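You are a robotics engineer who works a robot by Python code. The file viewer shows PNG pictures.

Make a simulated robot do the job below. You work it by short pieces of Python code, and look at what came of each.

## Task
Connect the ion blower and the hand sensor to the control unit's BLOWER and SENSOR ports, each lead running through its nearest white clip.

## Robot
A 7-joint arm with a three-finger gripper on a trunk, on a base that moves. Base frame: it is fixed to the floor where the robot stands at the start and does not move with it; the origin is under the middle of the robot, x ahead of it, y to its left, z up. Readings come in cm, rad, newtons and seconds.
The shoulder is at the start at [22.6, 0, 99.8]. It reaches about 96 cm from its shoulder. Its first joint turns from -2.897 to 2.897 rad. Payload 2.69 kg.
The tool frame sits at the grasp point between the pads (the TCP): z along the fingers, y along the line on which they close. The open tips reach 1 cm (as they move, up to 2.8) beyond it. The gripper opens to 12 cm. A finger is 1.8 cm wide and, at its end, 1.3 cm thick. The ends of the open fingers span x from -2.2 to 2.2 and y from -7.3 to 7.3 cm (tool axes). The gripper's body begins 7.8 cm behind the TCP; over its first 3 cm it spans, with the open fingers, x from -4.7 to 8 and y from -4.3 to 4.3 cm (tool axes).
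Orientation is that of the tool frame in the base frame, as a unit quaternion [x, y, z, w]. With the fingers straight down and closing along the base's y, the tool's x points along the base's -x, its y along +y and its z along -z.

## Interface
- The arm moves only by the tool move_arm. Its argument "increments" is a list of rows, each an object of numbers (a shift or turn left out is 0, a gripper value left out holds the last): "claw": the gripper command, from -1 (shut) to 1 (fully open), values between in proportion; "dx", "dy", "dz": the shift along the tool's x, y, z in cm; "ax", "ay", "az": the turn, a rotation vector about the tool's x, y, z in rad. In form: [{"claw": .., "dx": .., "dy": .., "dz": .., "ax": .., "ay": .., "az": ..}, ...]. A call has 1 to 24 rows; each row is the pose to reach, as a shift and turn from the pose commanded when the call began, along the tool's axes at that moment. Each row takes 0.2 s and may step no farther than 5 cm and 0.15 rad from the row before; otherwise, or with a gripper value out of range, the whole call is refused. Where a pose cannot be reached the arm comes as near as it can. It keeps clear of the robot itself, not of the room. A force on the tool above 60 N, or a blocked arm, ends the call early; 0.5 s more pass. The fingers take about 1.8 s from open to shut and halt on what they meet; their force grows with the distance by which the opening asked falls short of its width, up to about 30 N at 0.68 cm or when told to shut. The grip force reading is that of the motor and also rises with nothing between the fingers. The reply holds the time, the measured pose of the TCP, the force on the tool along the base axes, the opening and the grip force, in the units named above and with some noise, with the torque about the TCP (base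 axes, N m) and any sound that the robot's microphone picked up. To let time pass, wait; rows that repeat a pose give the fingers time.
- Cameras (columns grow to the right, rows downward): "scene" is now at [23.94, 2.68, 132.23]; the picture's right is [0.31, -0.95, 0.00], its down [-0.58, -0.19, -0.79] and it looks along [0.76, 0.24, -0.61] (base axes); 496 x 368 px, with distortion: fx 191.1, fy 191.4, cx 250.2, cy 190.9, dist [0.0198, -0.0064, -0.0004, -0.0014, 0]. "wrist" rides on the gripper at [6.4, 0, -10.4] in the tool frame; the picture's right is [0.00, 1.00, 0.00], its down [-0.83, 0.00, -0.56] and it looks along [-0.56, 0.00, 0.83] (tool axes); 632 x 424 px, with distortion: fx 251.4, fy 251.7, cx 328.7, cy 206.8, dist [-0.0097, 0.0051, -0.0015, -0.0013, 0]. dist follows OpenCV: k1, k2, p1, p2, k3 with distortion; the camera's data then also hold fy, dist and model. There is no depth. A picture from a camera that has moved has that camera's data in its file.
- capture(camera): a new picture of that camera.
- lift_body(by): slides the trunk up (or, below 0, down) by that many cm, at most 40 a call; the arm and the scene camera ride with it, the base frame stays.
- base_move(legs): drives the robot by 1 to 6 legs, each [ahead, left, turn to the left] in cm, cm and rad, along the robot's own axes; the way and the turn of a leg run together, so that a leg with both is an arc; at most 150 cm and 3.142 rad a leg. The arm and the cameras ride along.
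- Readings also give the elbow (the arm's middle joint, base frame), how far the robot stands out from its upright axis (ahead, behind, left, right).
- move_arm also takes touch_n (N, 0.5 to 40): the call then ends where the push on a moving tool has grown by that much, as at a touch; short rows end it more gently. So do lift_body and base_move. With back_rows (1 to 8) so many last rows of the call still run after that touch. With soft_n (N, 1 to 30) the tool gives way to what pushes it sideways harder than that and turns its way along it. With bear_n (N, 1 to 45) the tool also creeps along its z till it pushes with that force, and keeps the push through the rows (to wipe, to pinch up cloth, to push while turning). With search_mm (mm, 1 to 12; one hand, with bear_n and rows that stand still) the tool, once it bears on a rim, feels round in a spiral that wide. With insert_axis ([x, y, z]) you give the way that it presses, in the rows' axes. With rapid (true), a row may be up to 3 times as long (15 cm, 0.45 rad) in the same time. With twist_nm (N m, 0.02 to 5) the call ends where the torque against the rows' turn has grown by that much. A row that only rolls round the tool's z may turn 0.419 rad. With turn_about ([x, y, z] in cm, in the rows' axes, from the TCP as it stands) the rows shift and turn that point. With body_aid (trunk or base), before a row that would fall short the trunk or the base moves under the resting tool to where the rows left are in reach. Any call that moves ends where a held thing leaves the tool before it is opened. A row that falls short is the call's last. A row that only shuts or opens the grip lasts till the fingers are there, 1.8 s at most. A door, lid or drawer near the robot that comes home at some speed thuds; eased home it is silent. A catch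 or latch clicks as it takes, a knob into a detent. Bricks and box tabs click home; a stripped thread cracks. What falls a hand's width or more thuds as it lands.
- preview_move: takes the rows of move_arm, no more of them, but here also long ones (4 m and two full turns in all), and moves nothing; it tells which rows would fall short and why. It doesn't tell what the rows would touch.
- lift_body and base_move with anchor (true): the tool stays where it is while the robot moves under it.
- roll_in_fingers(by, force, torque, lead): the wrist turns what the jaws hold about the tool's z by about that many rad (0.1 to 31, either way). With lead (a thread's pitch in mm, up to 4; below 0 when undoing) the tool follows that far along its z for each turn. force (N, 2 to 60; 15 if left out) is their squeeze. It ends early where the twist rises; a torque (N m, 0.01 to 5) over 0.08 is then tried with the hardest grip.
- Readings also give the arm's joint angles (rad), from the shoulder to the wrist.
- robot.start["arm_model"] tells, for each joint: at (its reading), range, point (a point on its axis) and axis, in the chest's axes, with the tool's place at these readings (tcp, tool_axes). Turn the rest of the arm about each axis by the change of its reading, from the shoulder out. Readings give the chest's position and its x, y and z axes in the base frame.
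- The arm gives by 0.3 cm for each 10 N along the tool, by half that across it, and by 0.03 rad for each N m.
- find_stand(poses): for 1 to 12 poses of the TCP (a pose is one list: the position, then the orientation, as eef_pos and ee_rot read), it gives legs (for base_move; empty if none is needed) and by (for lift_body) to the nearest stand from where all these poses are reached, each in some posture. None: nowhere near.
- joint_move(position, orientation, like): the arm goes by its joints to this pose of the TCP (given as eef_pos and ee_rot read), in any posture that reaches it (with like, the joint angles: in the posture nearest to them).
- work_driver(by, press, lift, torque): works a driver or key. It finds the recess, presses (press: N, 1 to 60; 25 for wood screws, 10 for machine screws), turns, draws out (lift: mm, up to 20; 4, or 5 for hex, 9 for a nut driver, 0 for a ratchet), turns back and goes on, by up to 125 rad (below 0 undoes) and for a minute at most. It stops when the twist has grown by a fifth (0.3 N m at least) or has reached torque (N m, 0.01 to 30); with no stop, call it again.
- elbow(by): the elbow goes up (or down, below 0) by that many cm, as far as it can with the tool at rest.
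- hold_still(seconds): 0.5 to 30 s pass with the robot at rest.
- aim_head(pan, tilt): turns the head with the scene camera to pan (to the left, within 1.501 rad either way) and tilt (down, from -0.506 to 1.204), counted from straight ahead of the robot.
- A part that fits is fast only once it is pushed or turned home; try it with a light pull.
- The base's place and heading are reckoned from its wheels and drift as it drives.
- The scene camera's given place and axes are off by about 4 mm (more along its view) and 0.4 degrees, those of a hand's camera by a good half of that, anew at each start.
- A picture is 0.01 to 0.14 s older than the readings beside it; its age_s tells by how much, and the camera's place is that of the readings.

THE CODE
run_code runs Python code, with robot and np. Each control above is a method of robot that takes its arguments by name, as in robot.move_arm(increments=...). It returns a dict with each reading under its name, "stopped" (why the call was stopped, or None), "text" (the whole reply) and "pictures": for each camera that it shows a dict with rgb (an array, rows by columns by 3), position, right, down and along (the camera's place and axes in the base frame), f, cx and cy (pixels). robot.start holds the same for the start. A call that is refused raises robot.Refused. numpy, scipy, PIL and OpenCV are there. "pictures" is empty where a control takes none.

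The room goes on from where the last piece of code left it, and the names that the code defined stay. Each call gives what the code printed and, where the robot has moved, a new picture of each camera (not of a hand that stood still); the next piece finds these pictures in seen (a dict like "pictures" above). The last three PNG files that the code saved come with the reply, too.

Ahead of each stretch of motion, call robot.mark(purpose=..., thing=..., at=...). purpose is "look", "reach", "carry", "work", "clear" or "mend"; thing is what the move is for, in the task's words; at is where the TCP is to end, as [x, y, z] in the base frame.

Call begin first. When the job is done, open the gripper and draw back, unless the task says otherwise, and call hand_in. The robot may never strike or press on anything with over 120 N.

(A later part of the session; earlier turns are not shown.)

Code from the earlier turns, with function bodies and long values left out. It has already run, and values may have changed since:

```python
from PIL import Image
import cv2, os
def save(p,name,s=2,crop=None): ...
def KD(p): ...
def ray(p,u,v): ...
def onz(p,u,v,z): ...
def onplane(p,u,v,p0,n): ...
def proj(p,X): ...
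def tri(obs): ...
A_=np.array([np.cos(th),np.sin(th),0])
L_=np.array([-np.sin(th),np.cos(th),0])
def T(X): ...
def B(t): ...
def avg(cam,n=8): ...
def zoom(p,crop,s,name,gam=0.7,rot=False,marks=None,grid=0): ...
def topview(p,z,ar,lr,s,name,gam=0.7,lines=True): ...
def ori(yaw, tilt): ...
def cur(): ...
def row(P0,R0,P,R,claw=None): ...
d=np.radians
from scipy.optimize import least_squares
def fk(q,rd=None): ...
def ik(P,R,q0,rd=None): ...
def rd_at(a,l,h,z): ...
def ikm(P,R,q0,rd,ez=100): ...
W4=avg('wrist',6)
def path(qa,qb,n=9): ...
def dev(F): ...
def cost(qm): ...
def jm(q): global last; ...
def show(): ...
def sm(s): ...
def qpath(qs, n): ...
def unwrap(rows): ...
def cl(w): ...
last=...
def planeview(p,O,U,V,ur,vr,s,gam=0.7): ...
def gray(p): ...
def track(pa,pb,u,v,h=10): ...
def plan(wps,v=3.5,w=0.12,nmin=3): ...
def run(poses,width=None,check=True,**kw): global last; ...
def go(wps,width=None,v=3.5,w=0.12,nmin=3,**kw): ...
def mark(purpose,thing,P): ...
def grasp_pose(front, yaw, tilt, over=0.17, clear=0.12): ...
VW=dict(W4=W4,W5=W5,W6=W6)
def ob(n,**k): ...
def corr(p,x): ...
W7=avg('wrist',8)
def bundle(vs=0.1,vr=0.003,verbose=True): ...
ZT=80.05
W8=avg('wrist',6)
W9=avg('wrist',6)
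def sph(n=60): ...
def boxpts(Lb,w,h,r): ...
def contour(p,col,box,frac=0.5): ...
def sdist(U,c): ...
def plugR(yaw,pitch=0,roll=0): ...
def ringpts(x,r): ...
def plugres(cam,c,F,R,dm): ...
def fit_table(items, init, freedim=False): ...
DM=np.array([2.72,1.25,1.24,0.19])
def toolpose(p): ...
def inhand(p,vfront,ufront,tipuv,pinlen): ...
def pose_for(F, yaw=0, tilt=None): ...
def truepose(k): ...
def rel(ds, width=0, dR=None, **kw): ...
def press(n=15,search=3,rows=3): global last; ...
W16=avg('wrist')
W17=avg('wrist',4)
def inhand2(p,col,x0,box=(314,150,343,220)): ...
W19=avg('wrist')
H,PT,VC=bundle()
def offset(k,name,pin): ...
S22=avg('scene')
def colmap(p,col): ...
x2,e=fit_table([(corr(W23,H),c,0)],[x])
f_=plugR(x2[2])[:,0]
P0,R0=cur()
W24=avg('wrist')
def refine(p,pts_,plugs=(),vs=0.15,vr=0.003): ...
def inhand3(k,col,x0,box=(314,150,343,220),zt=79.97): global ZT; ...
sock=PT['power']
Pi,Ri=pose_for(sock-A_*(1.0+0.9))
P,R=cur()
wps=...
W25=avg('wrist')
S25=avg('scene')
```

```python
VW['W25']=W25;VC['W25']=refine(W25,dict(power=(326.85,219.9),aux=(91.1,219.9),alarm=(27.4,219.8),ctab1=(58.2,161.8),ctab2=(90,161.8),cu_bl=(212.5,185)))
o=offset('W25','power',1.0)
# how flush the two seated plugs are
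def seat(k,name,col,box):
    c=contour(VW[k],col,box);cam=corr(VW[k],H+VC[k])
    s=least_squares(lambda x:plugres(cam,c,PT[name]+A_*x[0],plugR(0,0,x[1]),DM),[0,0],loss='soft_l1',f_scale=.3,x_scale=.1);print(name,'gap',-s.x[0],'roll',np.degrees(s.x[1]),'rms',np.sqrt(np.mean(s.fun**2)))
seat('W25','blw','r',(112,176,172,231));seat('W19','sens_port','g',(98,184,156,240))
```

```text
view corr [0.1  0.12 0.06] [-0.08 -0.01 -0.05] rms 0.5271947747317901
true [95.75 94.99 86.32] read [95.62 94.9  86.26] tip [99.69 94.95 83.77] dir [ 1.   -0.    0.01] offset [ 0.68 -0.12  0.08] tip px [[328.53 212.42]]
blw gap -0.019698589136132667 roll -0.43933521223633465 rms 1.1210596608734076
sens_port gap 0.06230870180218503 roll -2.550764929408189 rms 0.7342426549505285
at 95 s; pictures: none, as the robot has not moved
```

```python
mark("work","red lead's plug into the POWER socket",pose_for(PT['power'])[0])
dl,dz=-0.12,0.11;a0=T(toolpose(W25)[0])[0]
rel([(0.12,dl*.5,dz*.5),(0.28,dl,dz),(0.44,dl,dz)]+[(a,dl,dz) for a in np.arange(0.6,1.9,0.15)],touch_n=8)
W26=avg('wrist',4);dep=T(toolpose(W26)[0])[0]-a0-o[0];print('depth',dep)
zoom(W26,(305,190,355,240),14,'a.png',grid=5,gam=0.5)
if dep>0.28:
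    rel([(a,0,0) for a in np.arange(0.15,1.6,0.12)],touch_n=20)
    W27=avg('wrist',4);print('depth',T(toolpose(W27)[0])[0]-a0-o[0]);zoom(W27,(305,190,355,240),14,'b.png',grid=5,gam=0.5)
```

```text
t 97.1 stop stopped in row 10: the force on the tool changed by as much as was asked; the commanded pose now lies on the row's line, as far along as the tool got TCP [96.46 94.99 86.56] z [ 0.22  0.01 -0.98] x [-0.98 -0.01 -0.22] F [0.03 2.85 1.4 ] w 1.3 gf 29.7 
  q [0.463, 1.791, -1.609, 1.206, 1.578, -1.548, 1.306] elbow [ 79.08  60.74 107.13]
  >> joints allow a turn about the tool's z of: [1.571, -4.189]
  >> stopped in row 10: the force on the tool changed by as much as was asked; the commanded pose now lies on the row's line, as far along as the tool got
depth 0.24527199032586622
at 97 s; pictures: scene, wrist, a.png
```

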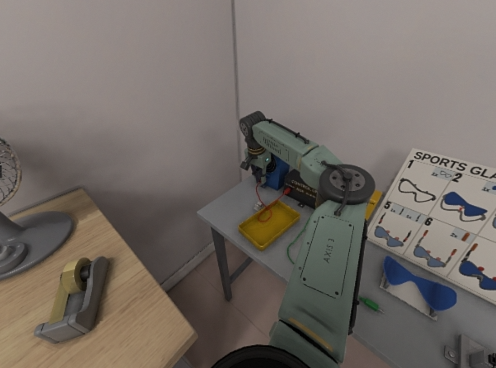

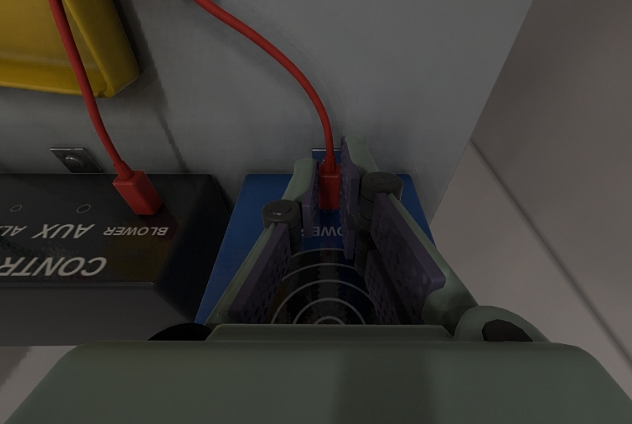

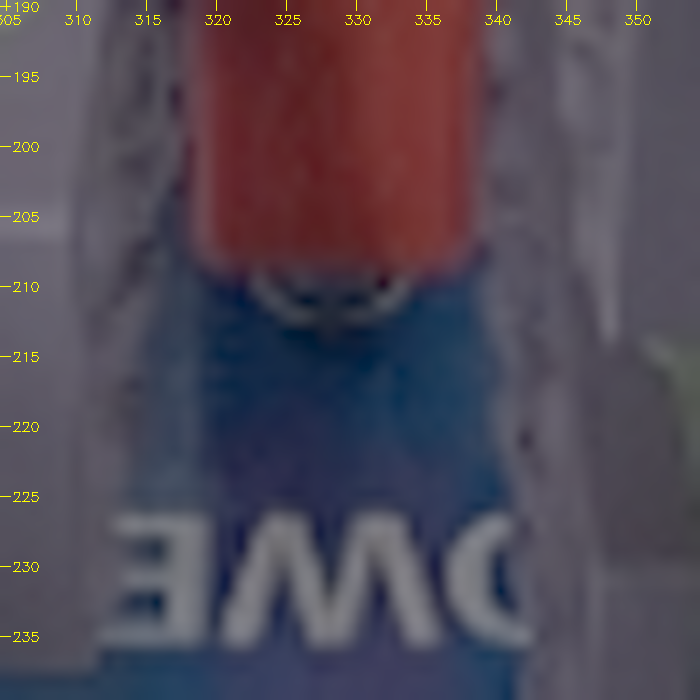

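```python
rel([(a,0,0) for a in np.arange(0.15,1.9,0.12)],touch_n=20)
W27=avg('wrist',6);print('depth',T(toolpose(W27)[0])[0]-a0-o[0]);zoom(W27,(305,190,355,240),14,'a.png',grid=5,gam=0.5);zoom(W27,(0,135,130,230),10,'b.png',grid=5,gam=0.5)
```

```text
t 100.2 stop stopped in row 13: the force on the tool changed by as much as was asked; the commanded pose now lies on the row's line, as far along as the tool got TCP [97.1  94.88 86.66] z [ 0.21 -0.   -0.98] x [-0.98 -0.01 -0.21] F [-3.94  1.15  2.8 ] w 1.3 gf 29.6 
  q [0.445, 1.782, -1.604, 1.164, 1.574, -1.564, 1.279] elbow [ 79.09  61.32 107.22]
  >> joints allow a turn about the tool's z of: [1.745, -4.189]
  >> heard: snap
  >> stopped in row 13: the force on the tool changed by as much as was asked; the commanded pose now lies on the row's line, as far along as the tool got
depth 0.7602393657127686
at 100 s; pictures: scene, wrist, a.png, b.png
```

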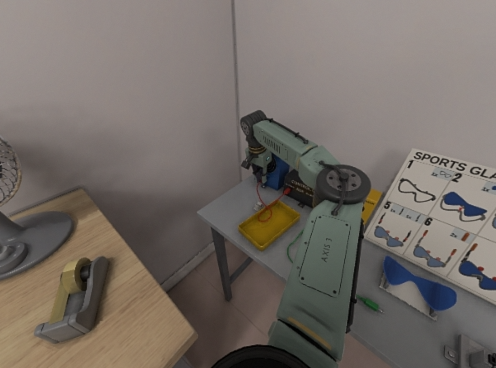

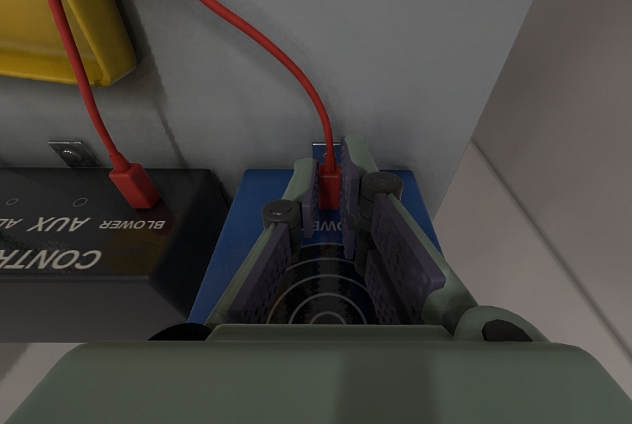

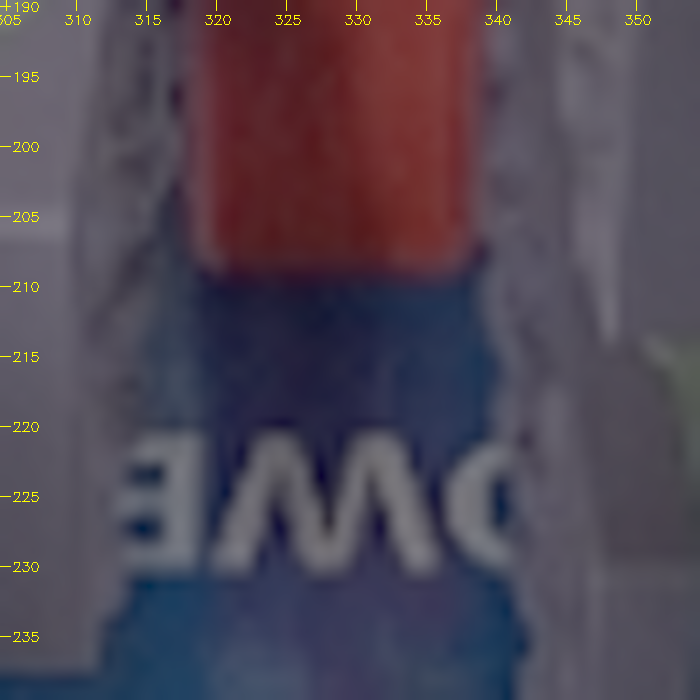

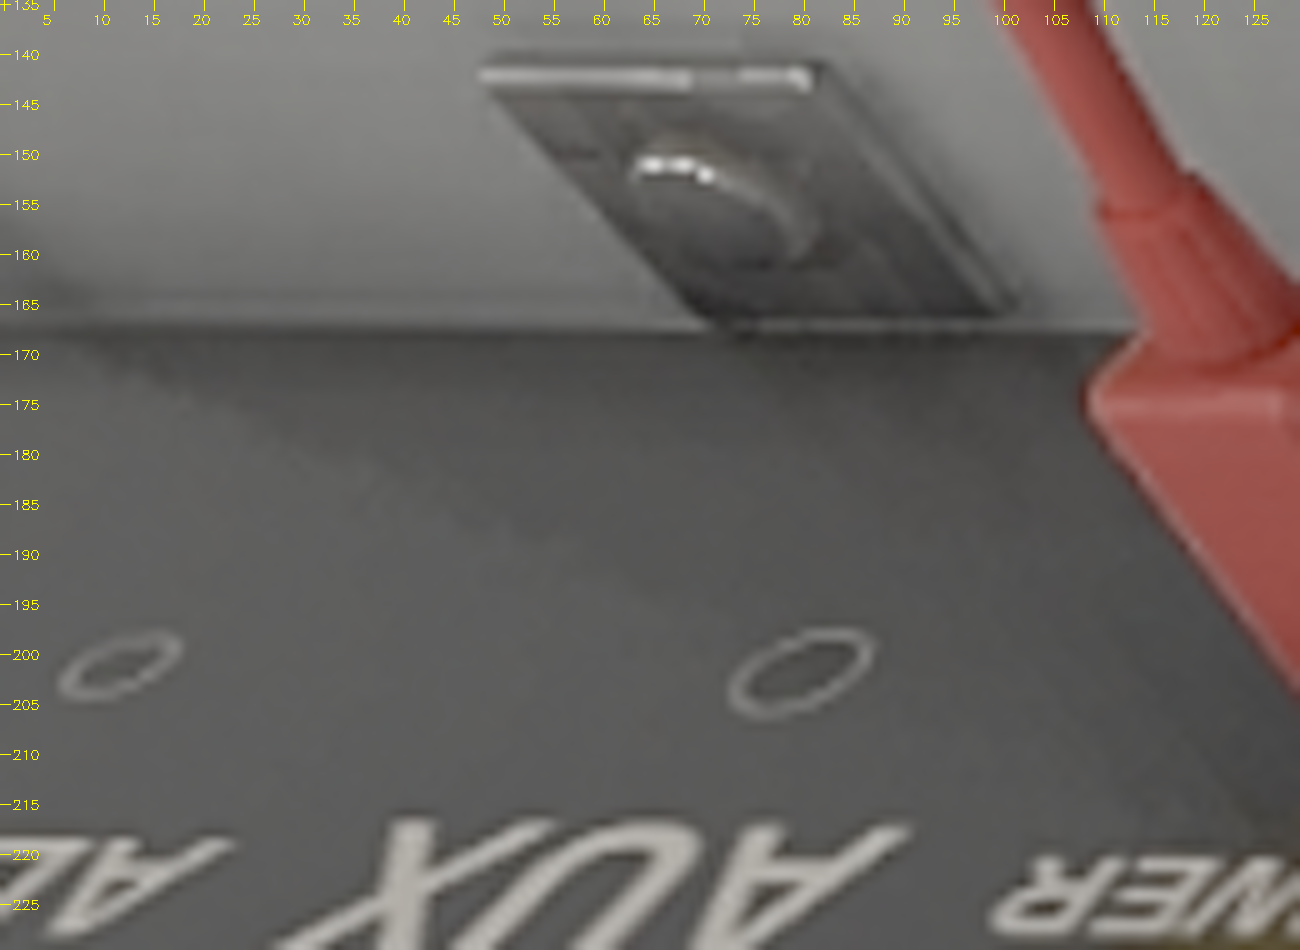

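```python
rel([(-0.12,0,0),(-0.24,0,0),(-0.34,0,0)]+[(-0.42,0,0)]*3)
W28=avg('wrist',4);zoom(W28,(305,190,355,240),12,'a.png',grid=5,gam=0.5)
S28=avg('scene');zoom(S28,(230,175,310,255),14,'b.png',grid=10)
```

```text
t 101.4 stop None TCP [96.89 94.95 86.58] z [ 0.23  0.01 -0.97] x [-0.97 -0.   -0.23] F [6.02 4.46 0.6 ] w 1.3 gf 29.6 
  q [0.459, 1.785, -1.604, 1.199, 1.559, -1.55, 1.304] elbow [ 78.93  60.53 106.97]
  >> mean force: [7.77, 3.82, 1.03]
  >> joints allow a turn about the tool's z of: [1.571, -4.189]
at 101 s; pictures: scene, wrist, a.png, b.png
```

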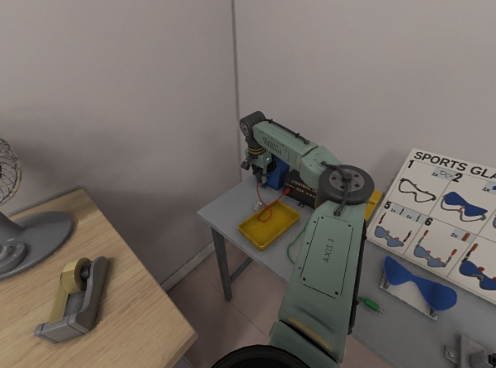

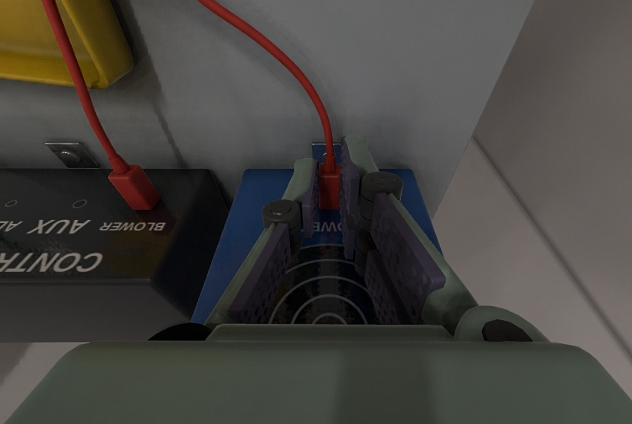

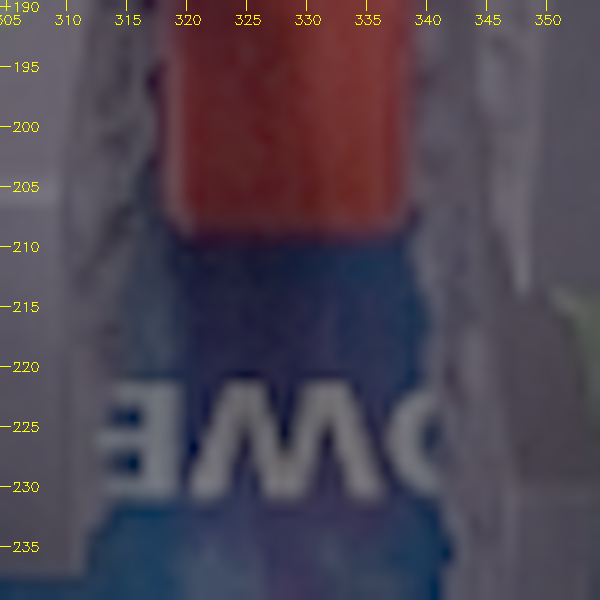

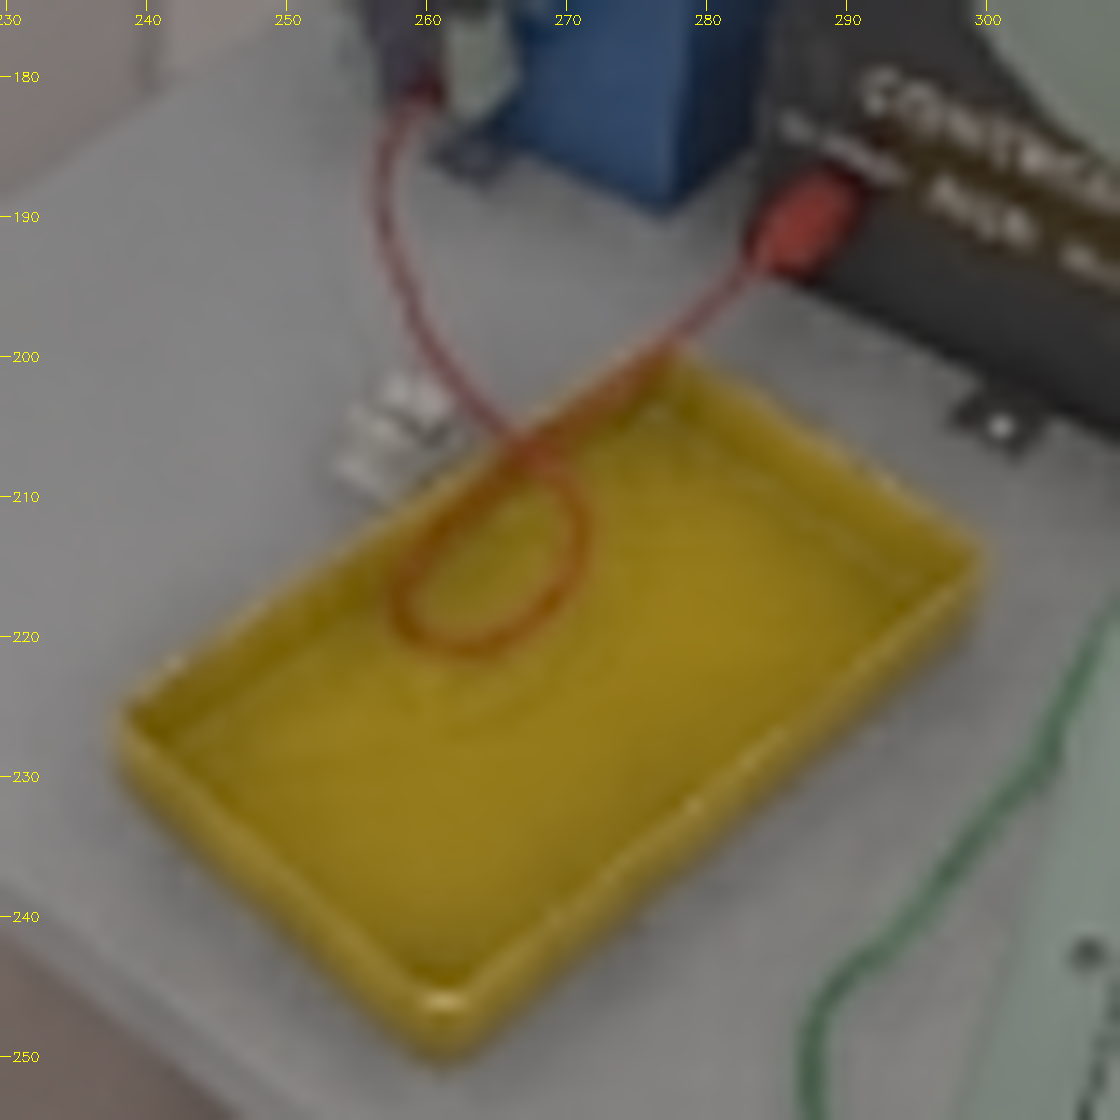

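```python
zoom(W17,(140,155,230,225),16,'a.png',grid=5,gam=0.9)
zoom(W16,(168,125,240,182),20,'b.png',grid=5,gam=0.9)
def tile(items,name):
    ims=[]
    for p,crop,s in items:
        zoom(p,crop,s,'tmp_.png',grid=10,gam=0.9);ims.append(np.array(Image.open('tmp_.png')))
    h=max(i.shape[0] for i in ims);Image.fromarray(np.hstack([np.pad(i,((0,h-i.shape[0]),(0,4),(0,0))) for i in ims])).save(name);os.remove('tmp_.png')
tile([(W9,(400,180,470,255),8),(W8,(218,182,285,250),8),(W19,(408,0,486,40),6)],'c.png')
```

```text
at 101 s; pictures: a.png, b.png, c.png
```

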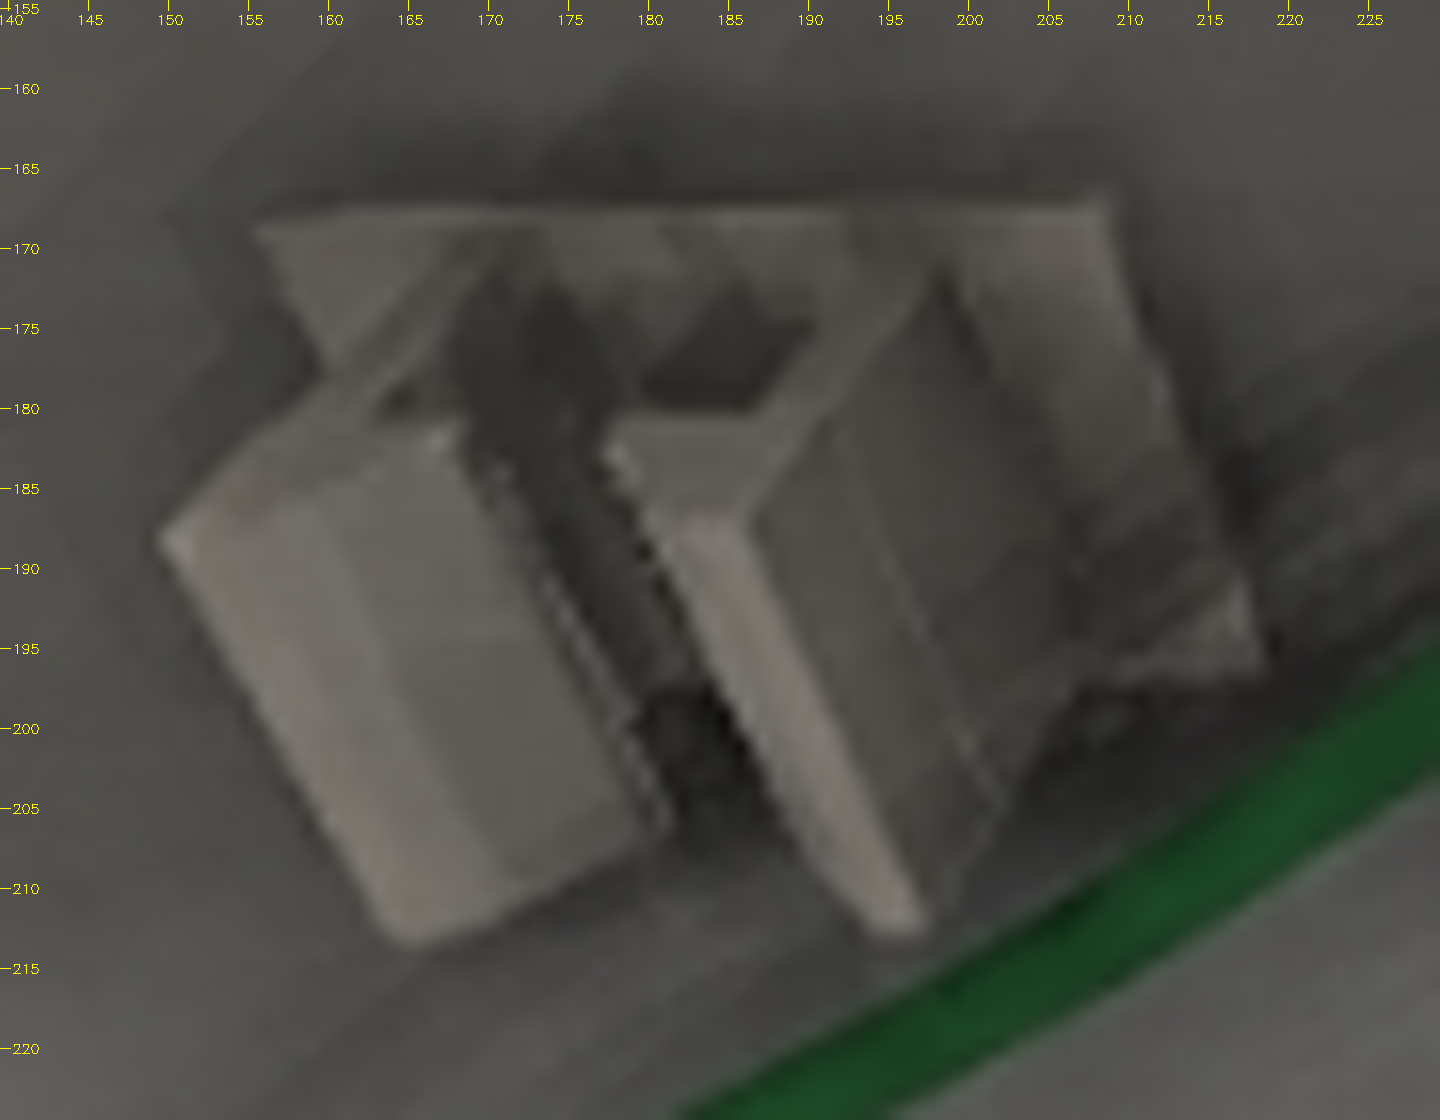

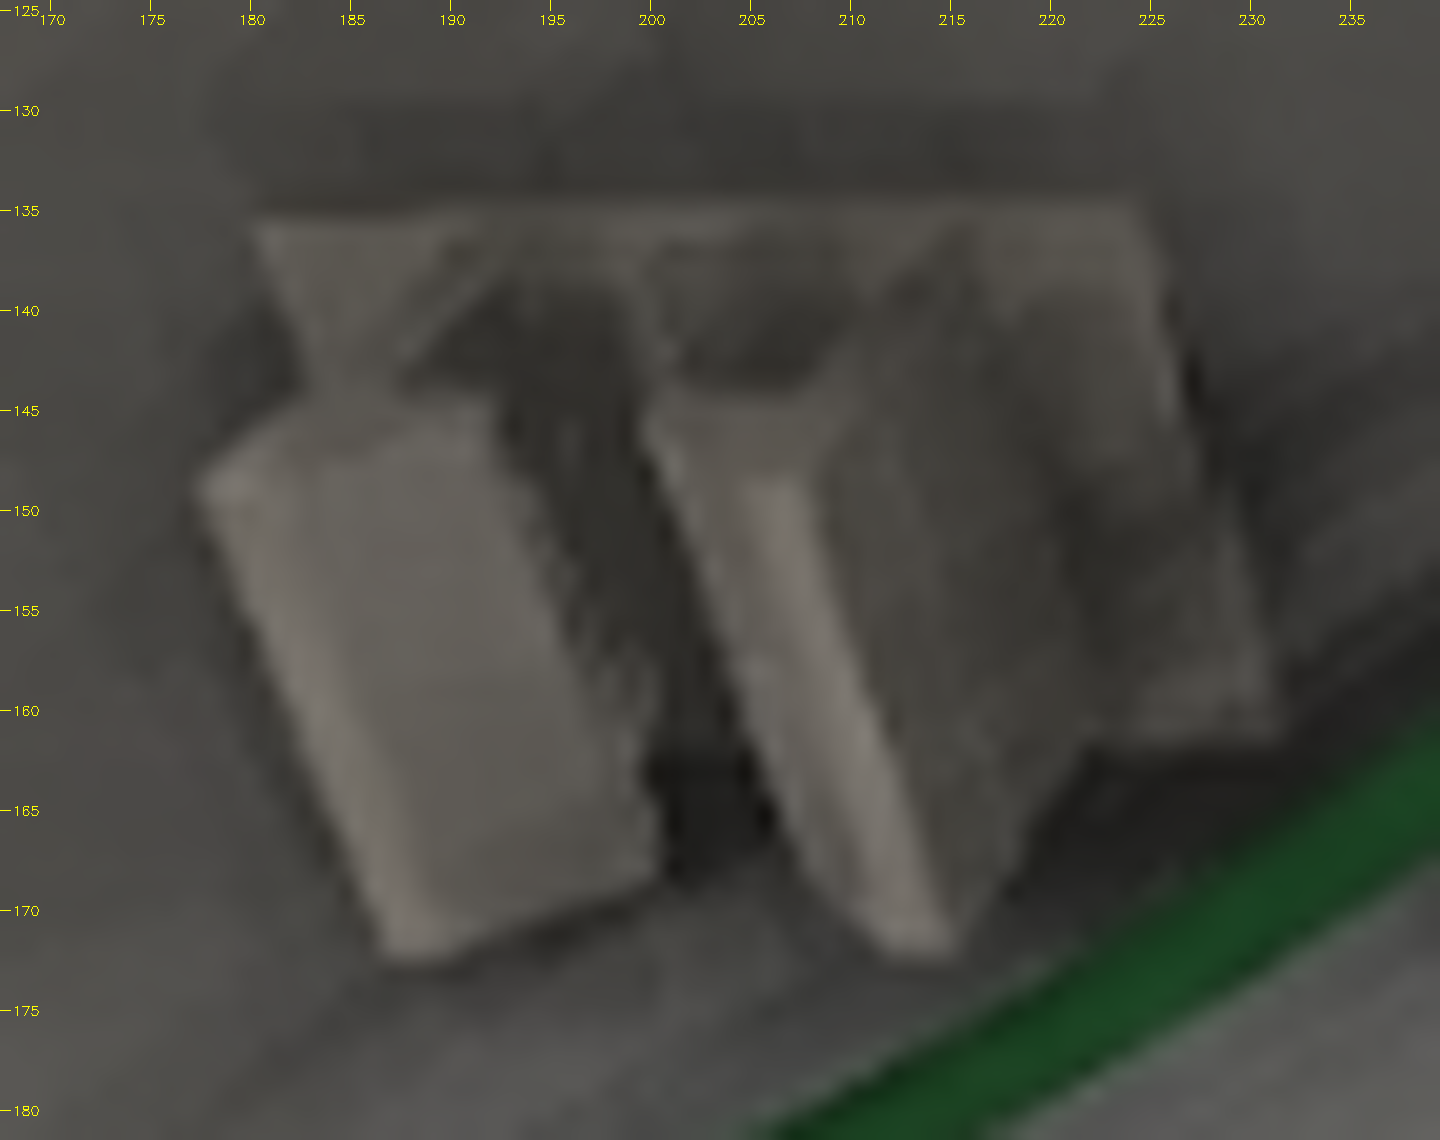

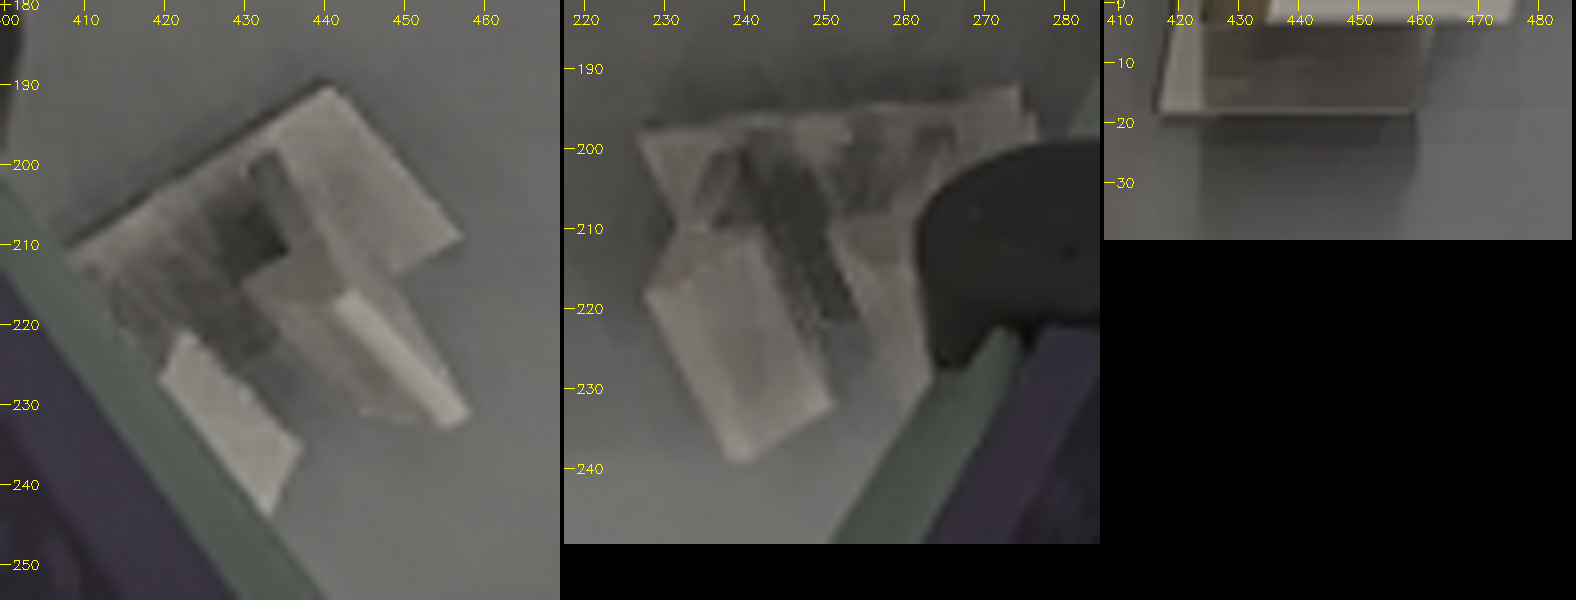

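```python
W17c=corr(W17,H);W16c=corr(W16,H)
VW['W17']=W17;VC['W17']=refine(W17,dict(cb_nr=(208.8,167),cb_nl=(218.7,197),cb_fr=(155.3,168.7),lipn_l=(197,212.8),lipf_l=(164,213.5),alarm=(45.5,323.5)))
c17=corr(W17,H+VC['W17'])
for n,uv in dict(far_barb=(168.2,181.3),near_barb=(177.2,181.5),far_top=(149.3,188),near_top_out=(186.3,186.5),near_top_in=(181.5,186.7),far_under=(162.8,180.5),near_under=(187,180.3)).items(): print(n,T(onplane(c17,*uv,B([0,63.3,0]),L_)))
for n,uv in dict(far_barb=(181,206.5),far_top=(163.5,213.5),near_top_out=(197.3,212.7)).items(): print(n,T(onplane(c17,*uv,B([0,65.1,0]),L_)))
m=colmap(W25,'r')
for p,v,rng,z in[(W7,120,(315,340),80.45),(W9,60,(315,340),80.4),(W24,100,(315,345),80.45)]:
    r_=colmap(p,'r')[v,rng[0]:rng[1]];r_=r_-np.percentile(r_,20);w=np.clip(r_,0,None).sum()/np.sort(r_)[-4:].mean();X=onz(corr(p,H),(rng[0]+rng[1])/2,v,z);print('cable dia',w*((X-p['position'])@p['along'])/251.4)
c19=corr(W19,H+VC['W19']);print('clip L base far corners',T(onz(c19,416.7,18.6,80.08)),T(onz(c19,459.3,18.6,80.08)),'top',T(onz(c19,435,3.5,81.85)),T(onz(c19,475.5,3.5,81.85)))
c4=corr(W4,H+VC['W4']);zoom(W4,(335,205,375,245),20,'a.png',grid=5,gam=.9)
topview(c4,80.1,(70,98),(68,96),40,'b.png');topview(c4,82.6,(70,98),(68,96),40,'c.png')
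```

```text
view corr [-0.05  0.06  0.02] [0.23 0.07 0.1 ] rms 1.1643159926208442
far_barb [87.81 63.3  81.2 ]
near_barb [87.28 63.3  81.24]
far_top [88.53 63.3  81.85]
near_top_out [86.53 63.3  81.77]
near_top_in [86.79 63.3  81.78]
far_under [88.17 63.3  81.11]
near_under [86.77 63.3  81.14]
far_barb [87.78 65.1  81.23]
far_top [88.53 65.1  81.87]
near_top_out [86.52 65.1  81.85]
cable dia 0.36813612499477966
cable dia 0.354031060028805
cable dia 0.3712750654213501
clip L base far corners [88.97 87.16 80.08] [88.97 89.34 80.08] top [88.36 87.37 81.85] [88.36 89.16 81.85]
at 101 s; pictures: a.png, b.png, c.png
```

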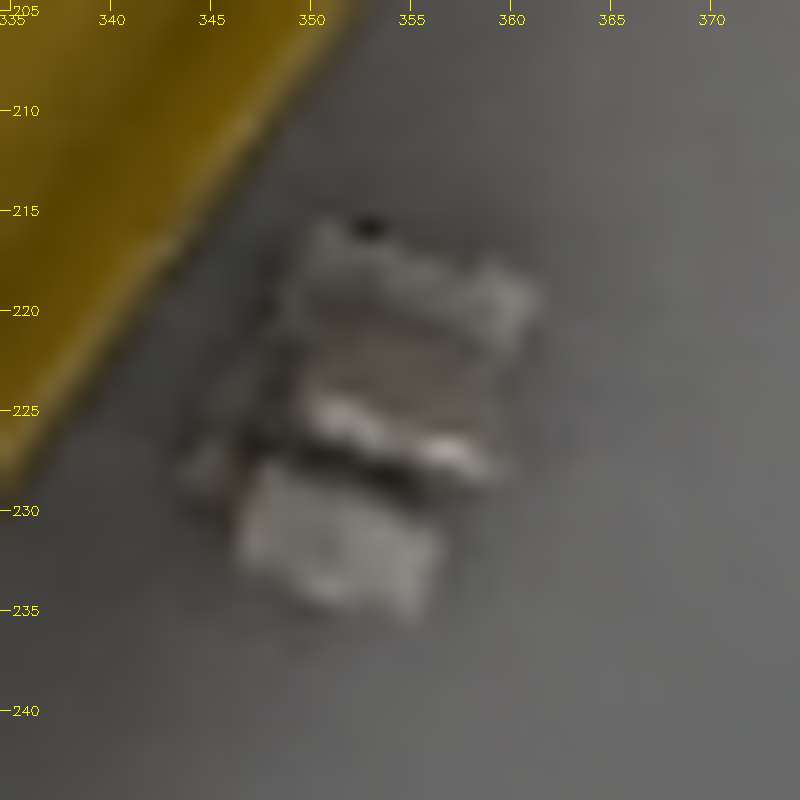

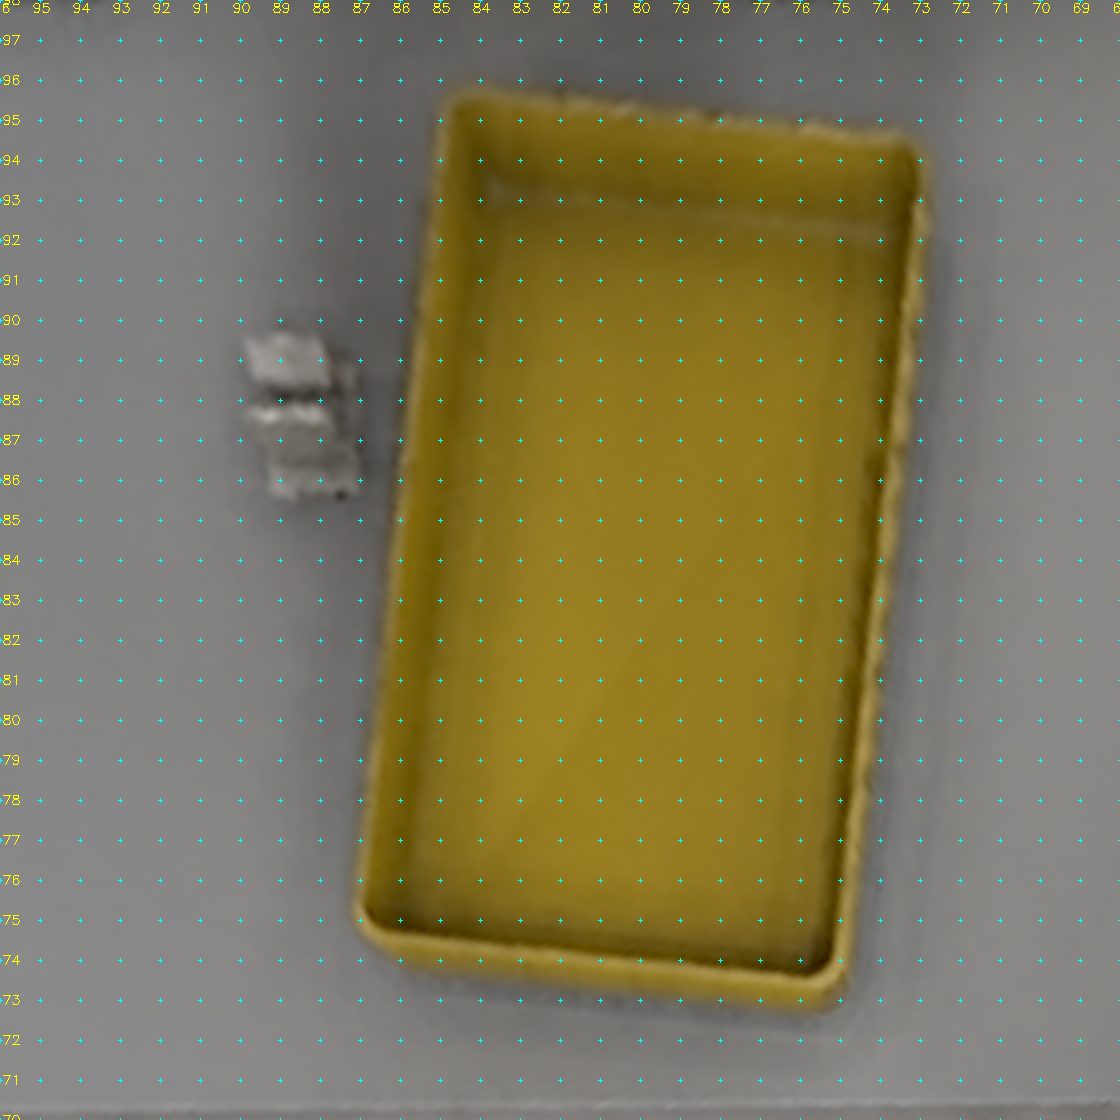

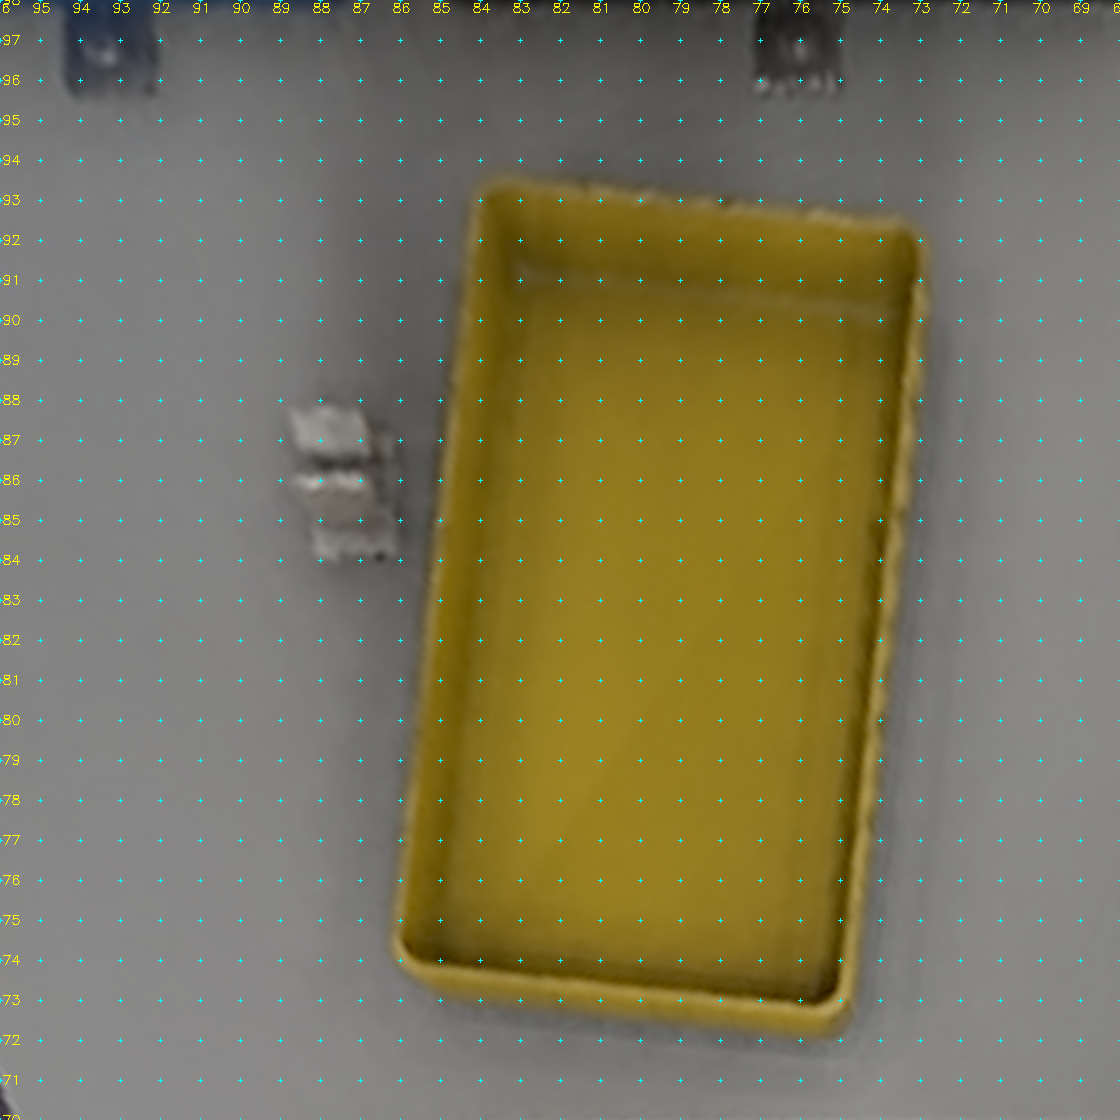

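```python
gf=T(onz(S22,378,309,81.2));gr=T(onz(S22,366,301.5,81.2));print(gf,gr)
P,R=cur()
mark("clear","red lead's plug in the POWER socket",P+B([-1,0,4]))
run([(P,R)],width=2.6)
Pk,Rk=grasp_pose((78.9,44.3),d(-88),d(7),over=0.28,clear=0.15)
mark("reach","green lead's free plug",Pk)
P,R=cur()
go([(P+B([-1.6,0,2.5]),R),(B([90,86,93]),ori(d(-10),d(10))),(B([83,62,93]),ori(d(-55),d(8))),(Pk+B([0,1.5,6]),ori(d(-85),d(7))),(Pk+[0,0,3],Rk)],width=2.6,v=4,w=0.13)
W29=avg('wrist');zoom(W29,(250,100,410,230),8,'a.png',grid=10)
S29=avg('scene');topview(S29,80.4,(66,102),(35,105),21,'b.png')
```

```text
[78.73 44.35 81.2 ] [78.59 46.99 81.2 ]
t 102.6 stop None TCP [96.9  94.96 86.58] z [ 0.23  0.01 -0.97] x [-0.97 -0.01 -0.23] F [-0.37  1.14 -0.7 ] w 2.58 gf 0.0 
  q [0.459, 1.784, -1.604, 1.197, 1.559, -1.55, 1.302] elbow [ 79.05  60.53 107.08]
  >> mean force: [0.14, -0.24, -0.2]
  >> joints allow a turn about the tool's z of: [1.571, -4.189]
t 106.5 stop None TCP [78.2  47.05 86.67] z [-0.01 -0.13 -0.99] x [-0.03  0.99 -0.13] F [-0.21  0.67  1.1 ] w 2.58 gf 0.0 
  q [1.871, 1.838, -1.358, 2.299, 1.852, -1.663, 2.567] elbow [ 57.2  20.7 109.6]
  >> joints allow a turn about the tool's z of: [0.349, -5.585]
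at 106 s; pictures: scene, wrist, a.png, b.png
```

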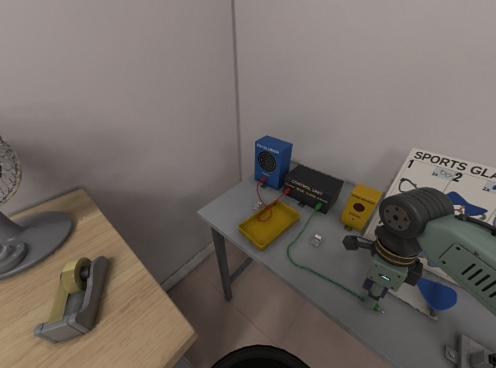

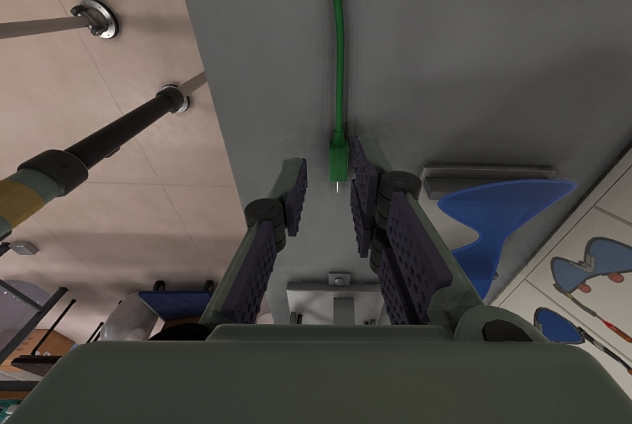

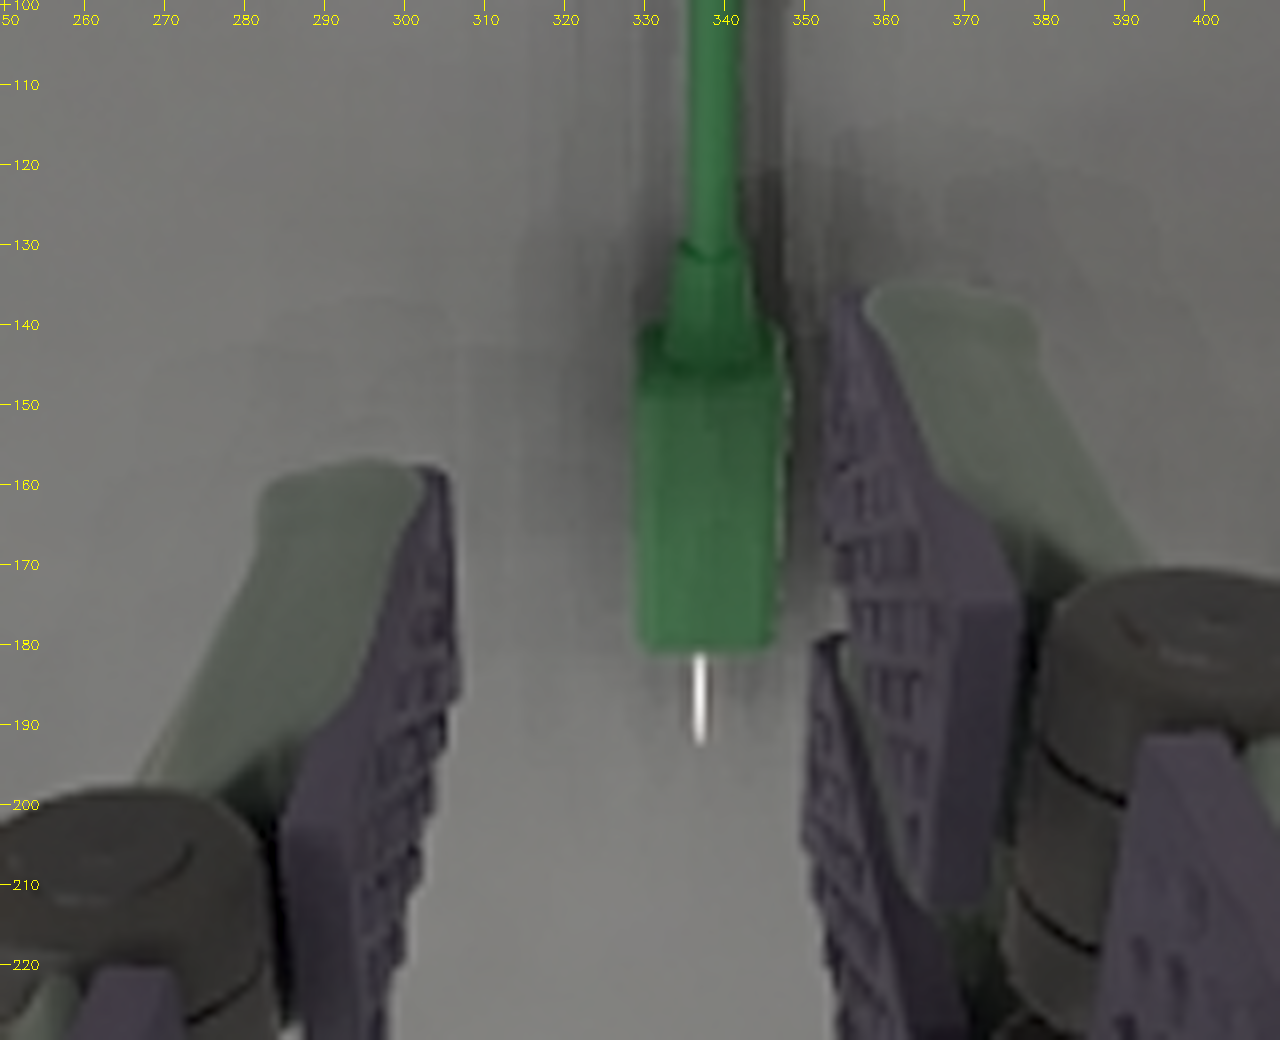

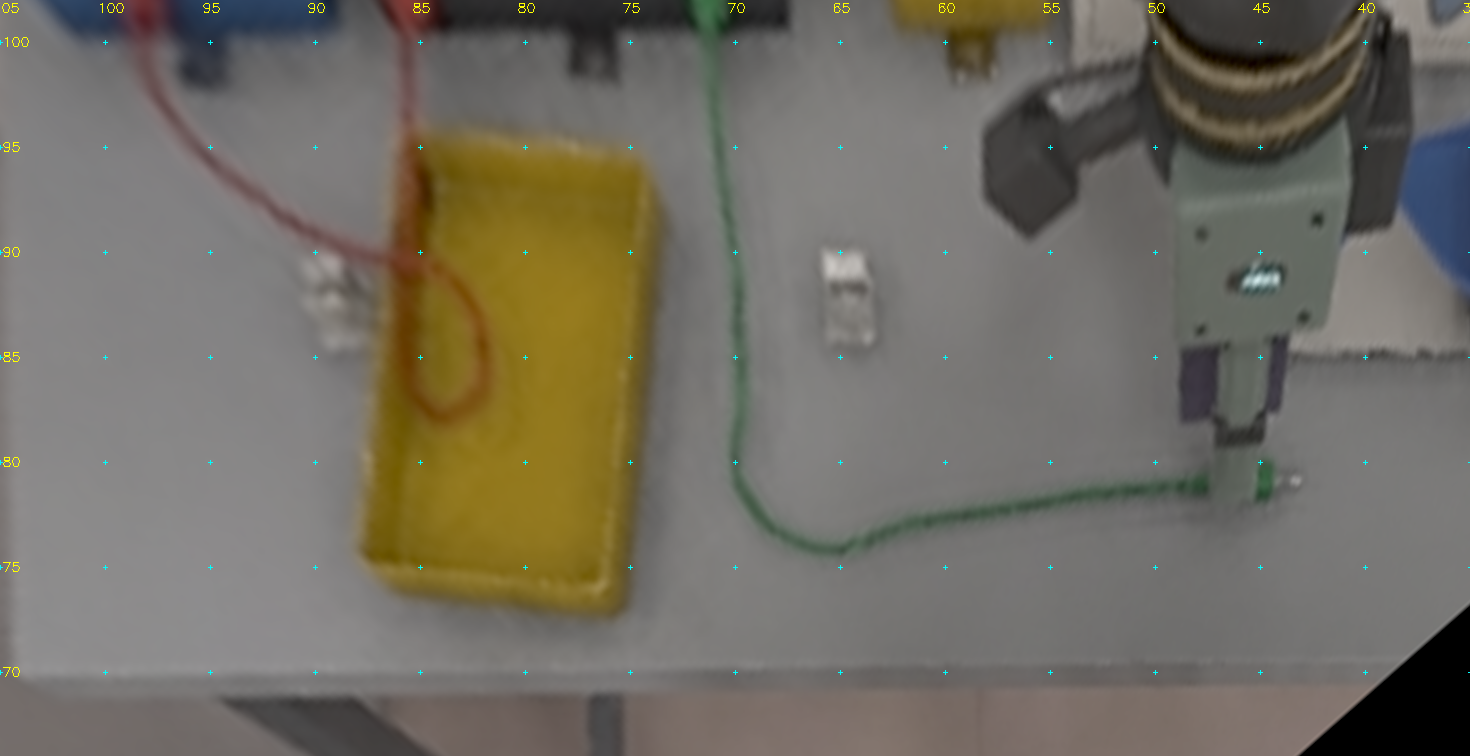

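```python
c=contour(W29,'g',(323,127,352,187));x,e=fit_table([(corr(W29,H),c,0)],[[78.8,44.3,d(-88)]]);print(x[:2],np.degrees(x[2]),e)
Pk,Rk=grasp_pose(x[:2],x[2],d(7),over=0.3,clear=0.14)
last['eef_pos']=list(toolpose(W29)[0]);P0,R0=cur()
run([(P0+(Pk+[0,0,.4]-P0)*np.array([min(1,s*1.6),min(1,s*1.6),s]),Rk) for s in(.13,.28,.43,.58,.73,.88,1)]+[(Pk+[0,0,z],Rk) for z in(.22,.1,0)],width=2.3,touch_n=3.5)
W30=avg('wrist',4);zoom(W30,(270,120,400,240),8,'a.png',grid=10)
P,R=toolpose(W30);print(T(P),T(Pk),'tip corner',(P+R@[2.2,0,2.78])[2])
c=contour(W30,'g',(312,150,345,220));x2,e=fit_table([(corr(W30,H),c,0)],[x]);print(x2[:2],np.degrees(x2[2]),e,'lead',(B([x2[0],x2[1],0])-(P+R@[-2.2,0,2.8]))@plugR(x2[2])[:,0])
```

```text
[78.84 44.24] -88.18956798700205 0.20413369030447556
t 108.7 stop None TCP [78.72 47.15 83.43] z [ 0.   -0.13 -0.99] x [-0.03  0.99 -0.13] F [-0.37  0.51 -0.8 ] w 2.32 gf 0.0 
  q [1.861, 1.796, -1.44, 2.321, 1.758, -1.621, 2.58] elbow [ 57.73  20.51 108.07]
  >> joints allow a turn about the tool's z of: [0.349, -5.585]
[78.67 47.06 83.31] [78.75 47.07 83.24] tip corner 80.26905847966343
[78.88 44.36] -88.46169744149428 0.26314284923108155 lead 0.15842892465252498
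at 109 s; pictures: scene, wrist, a.png
```

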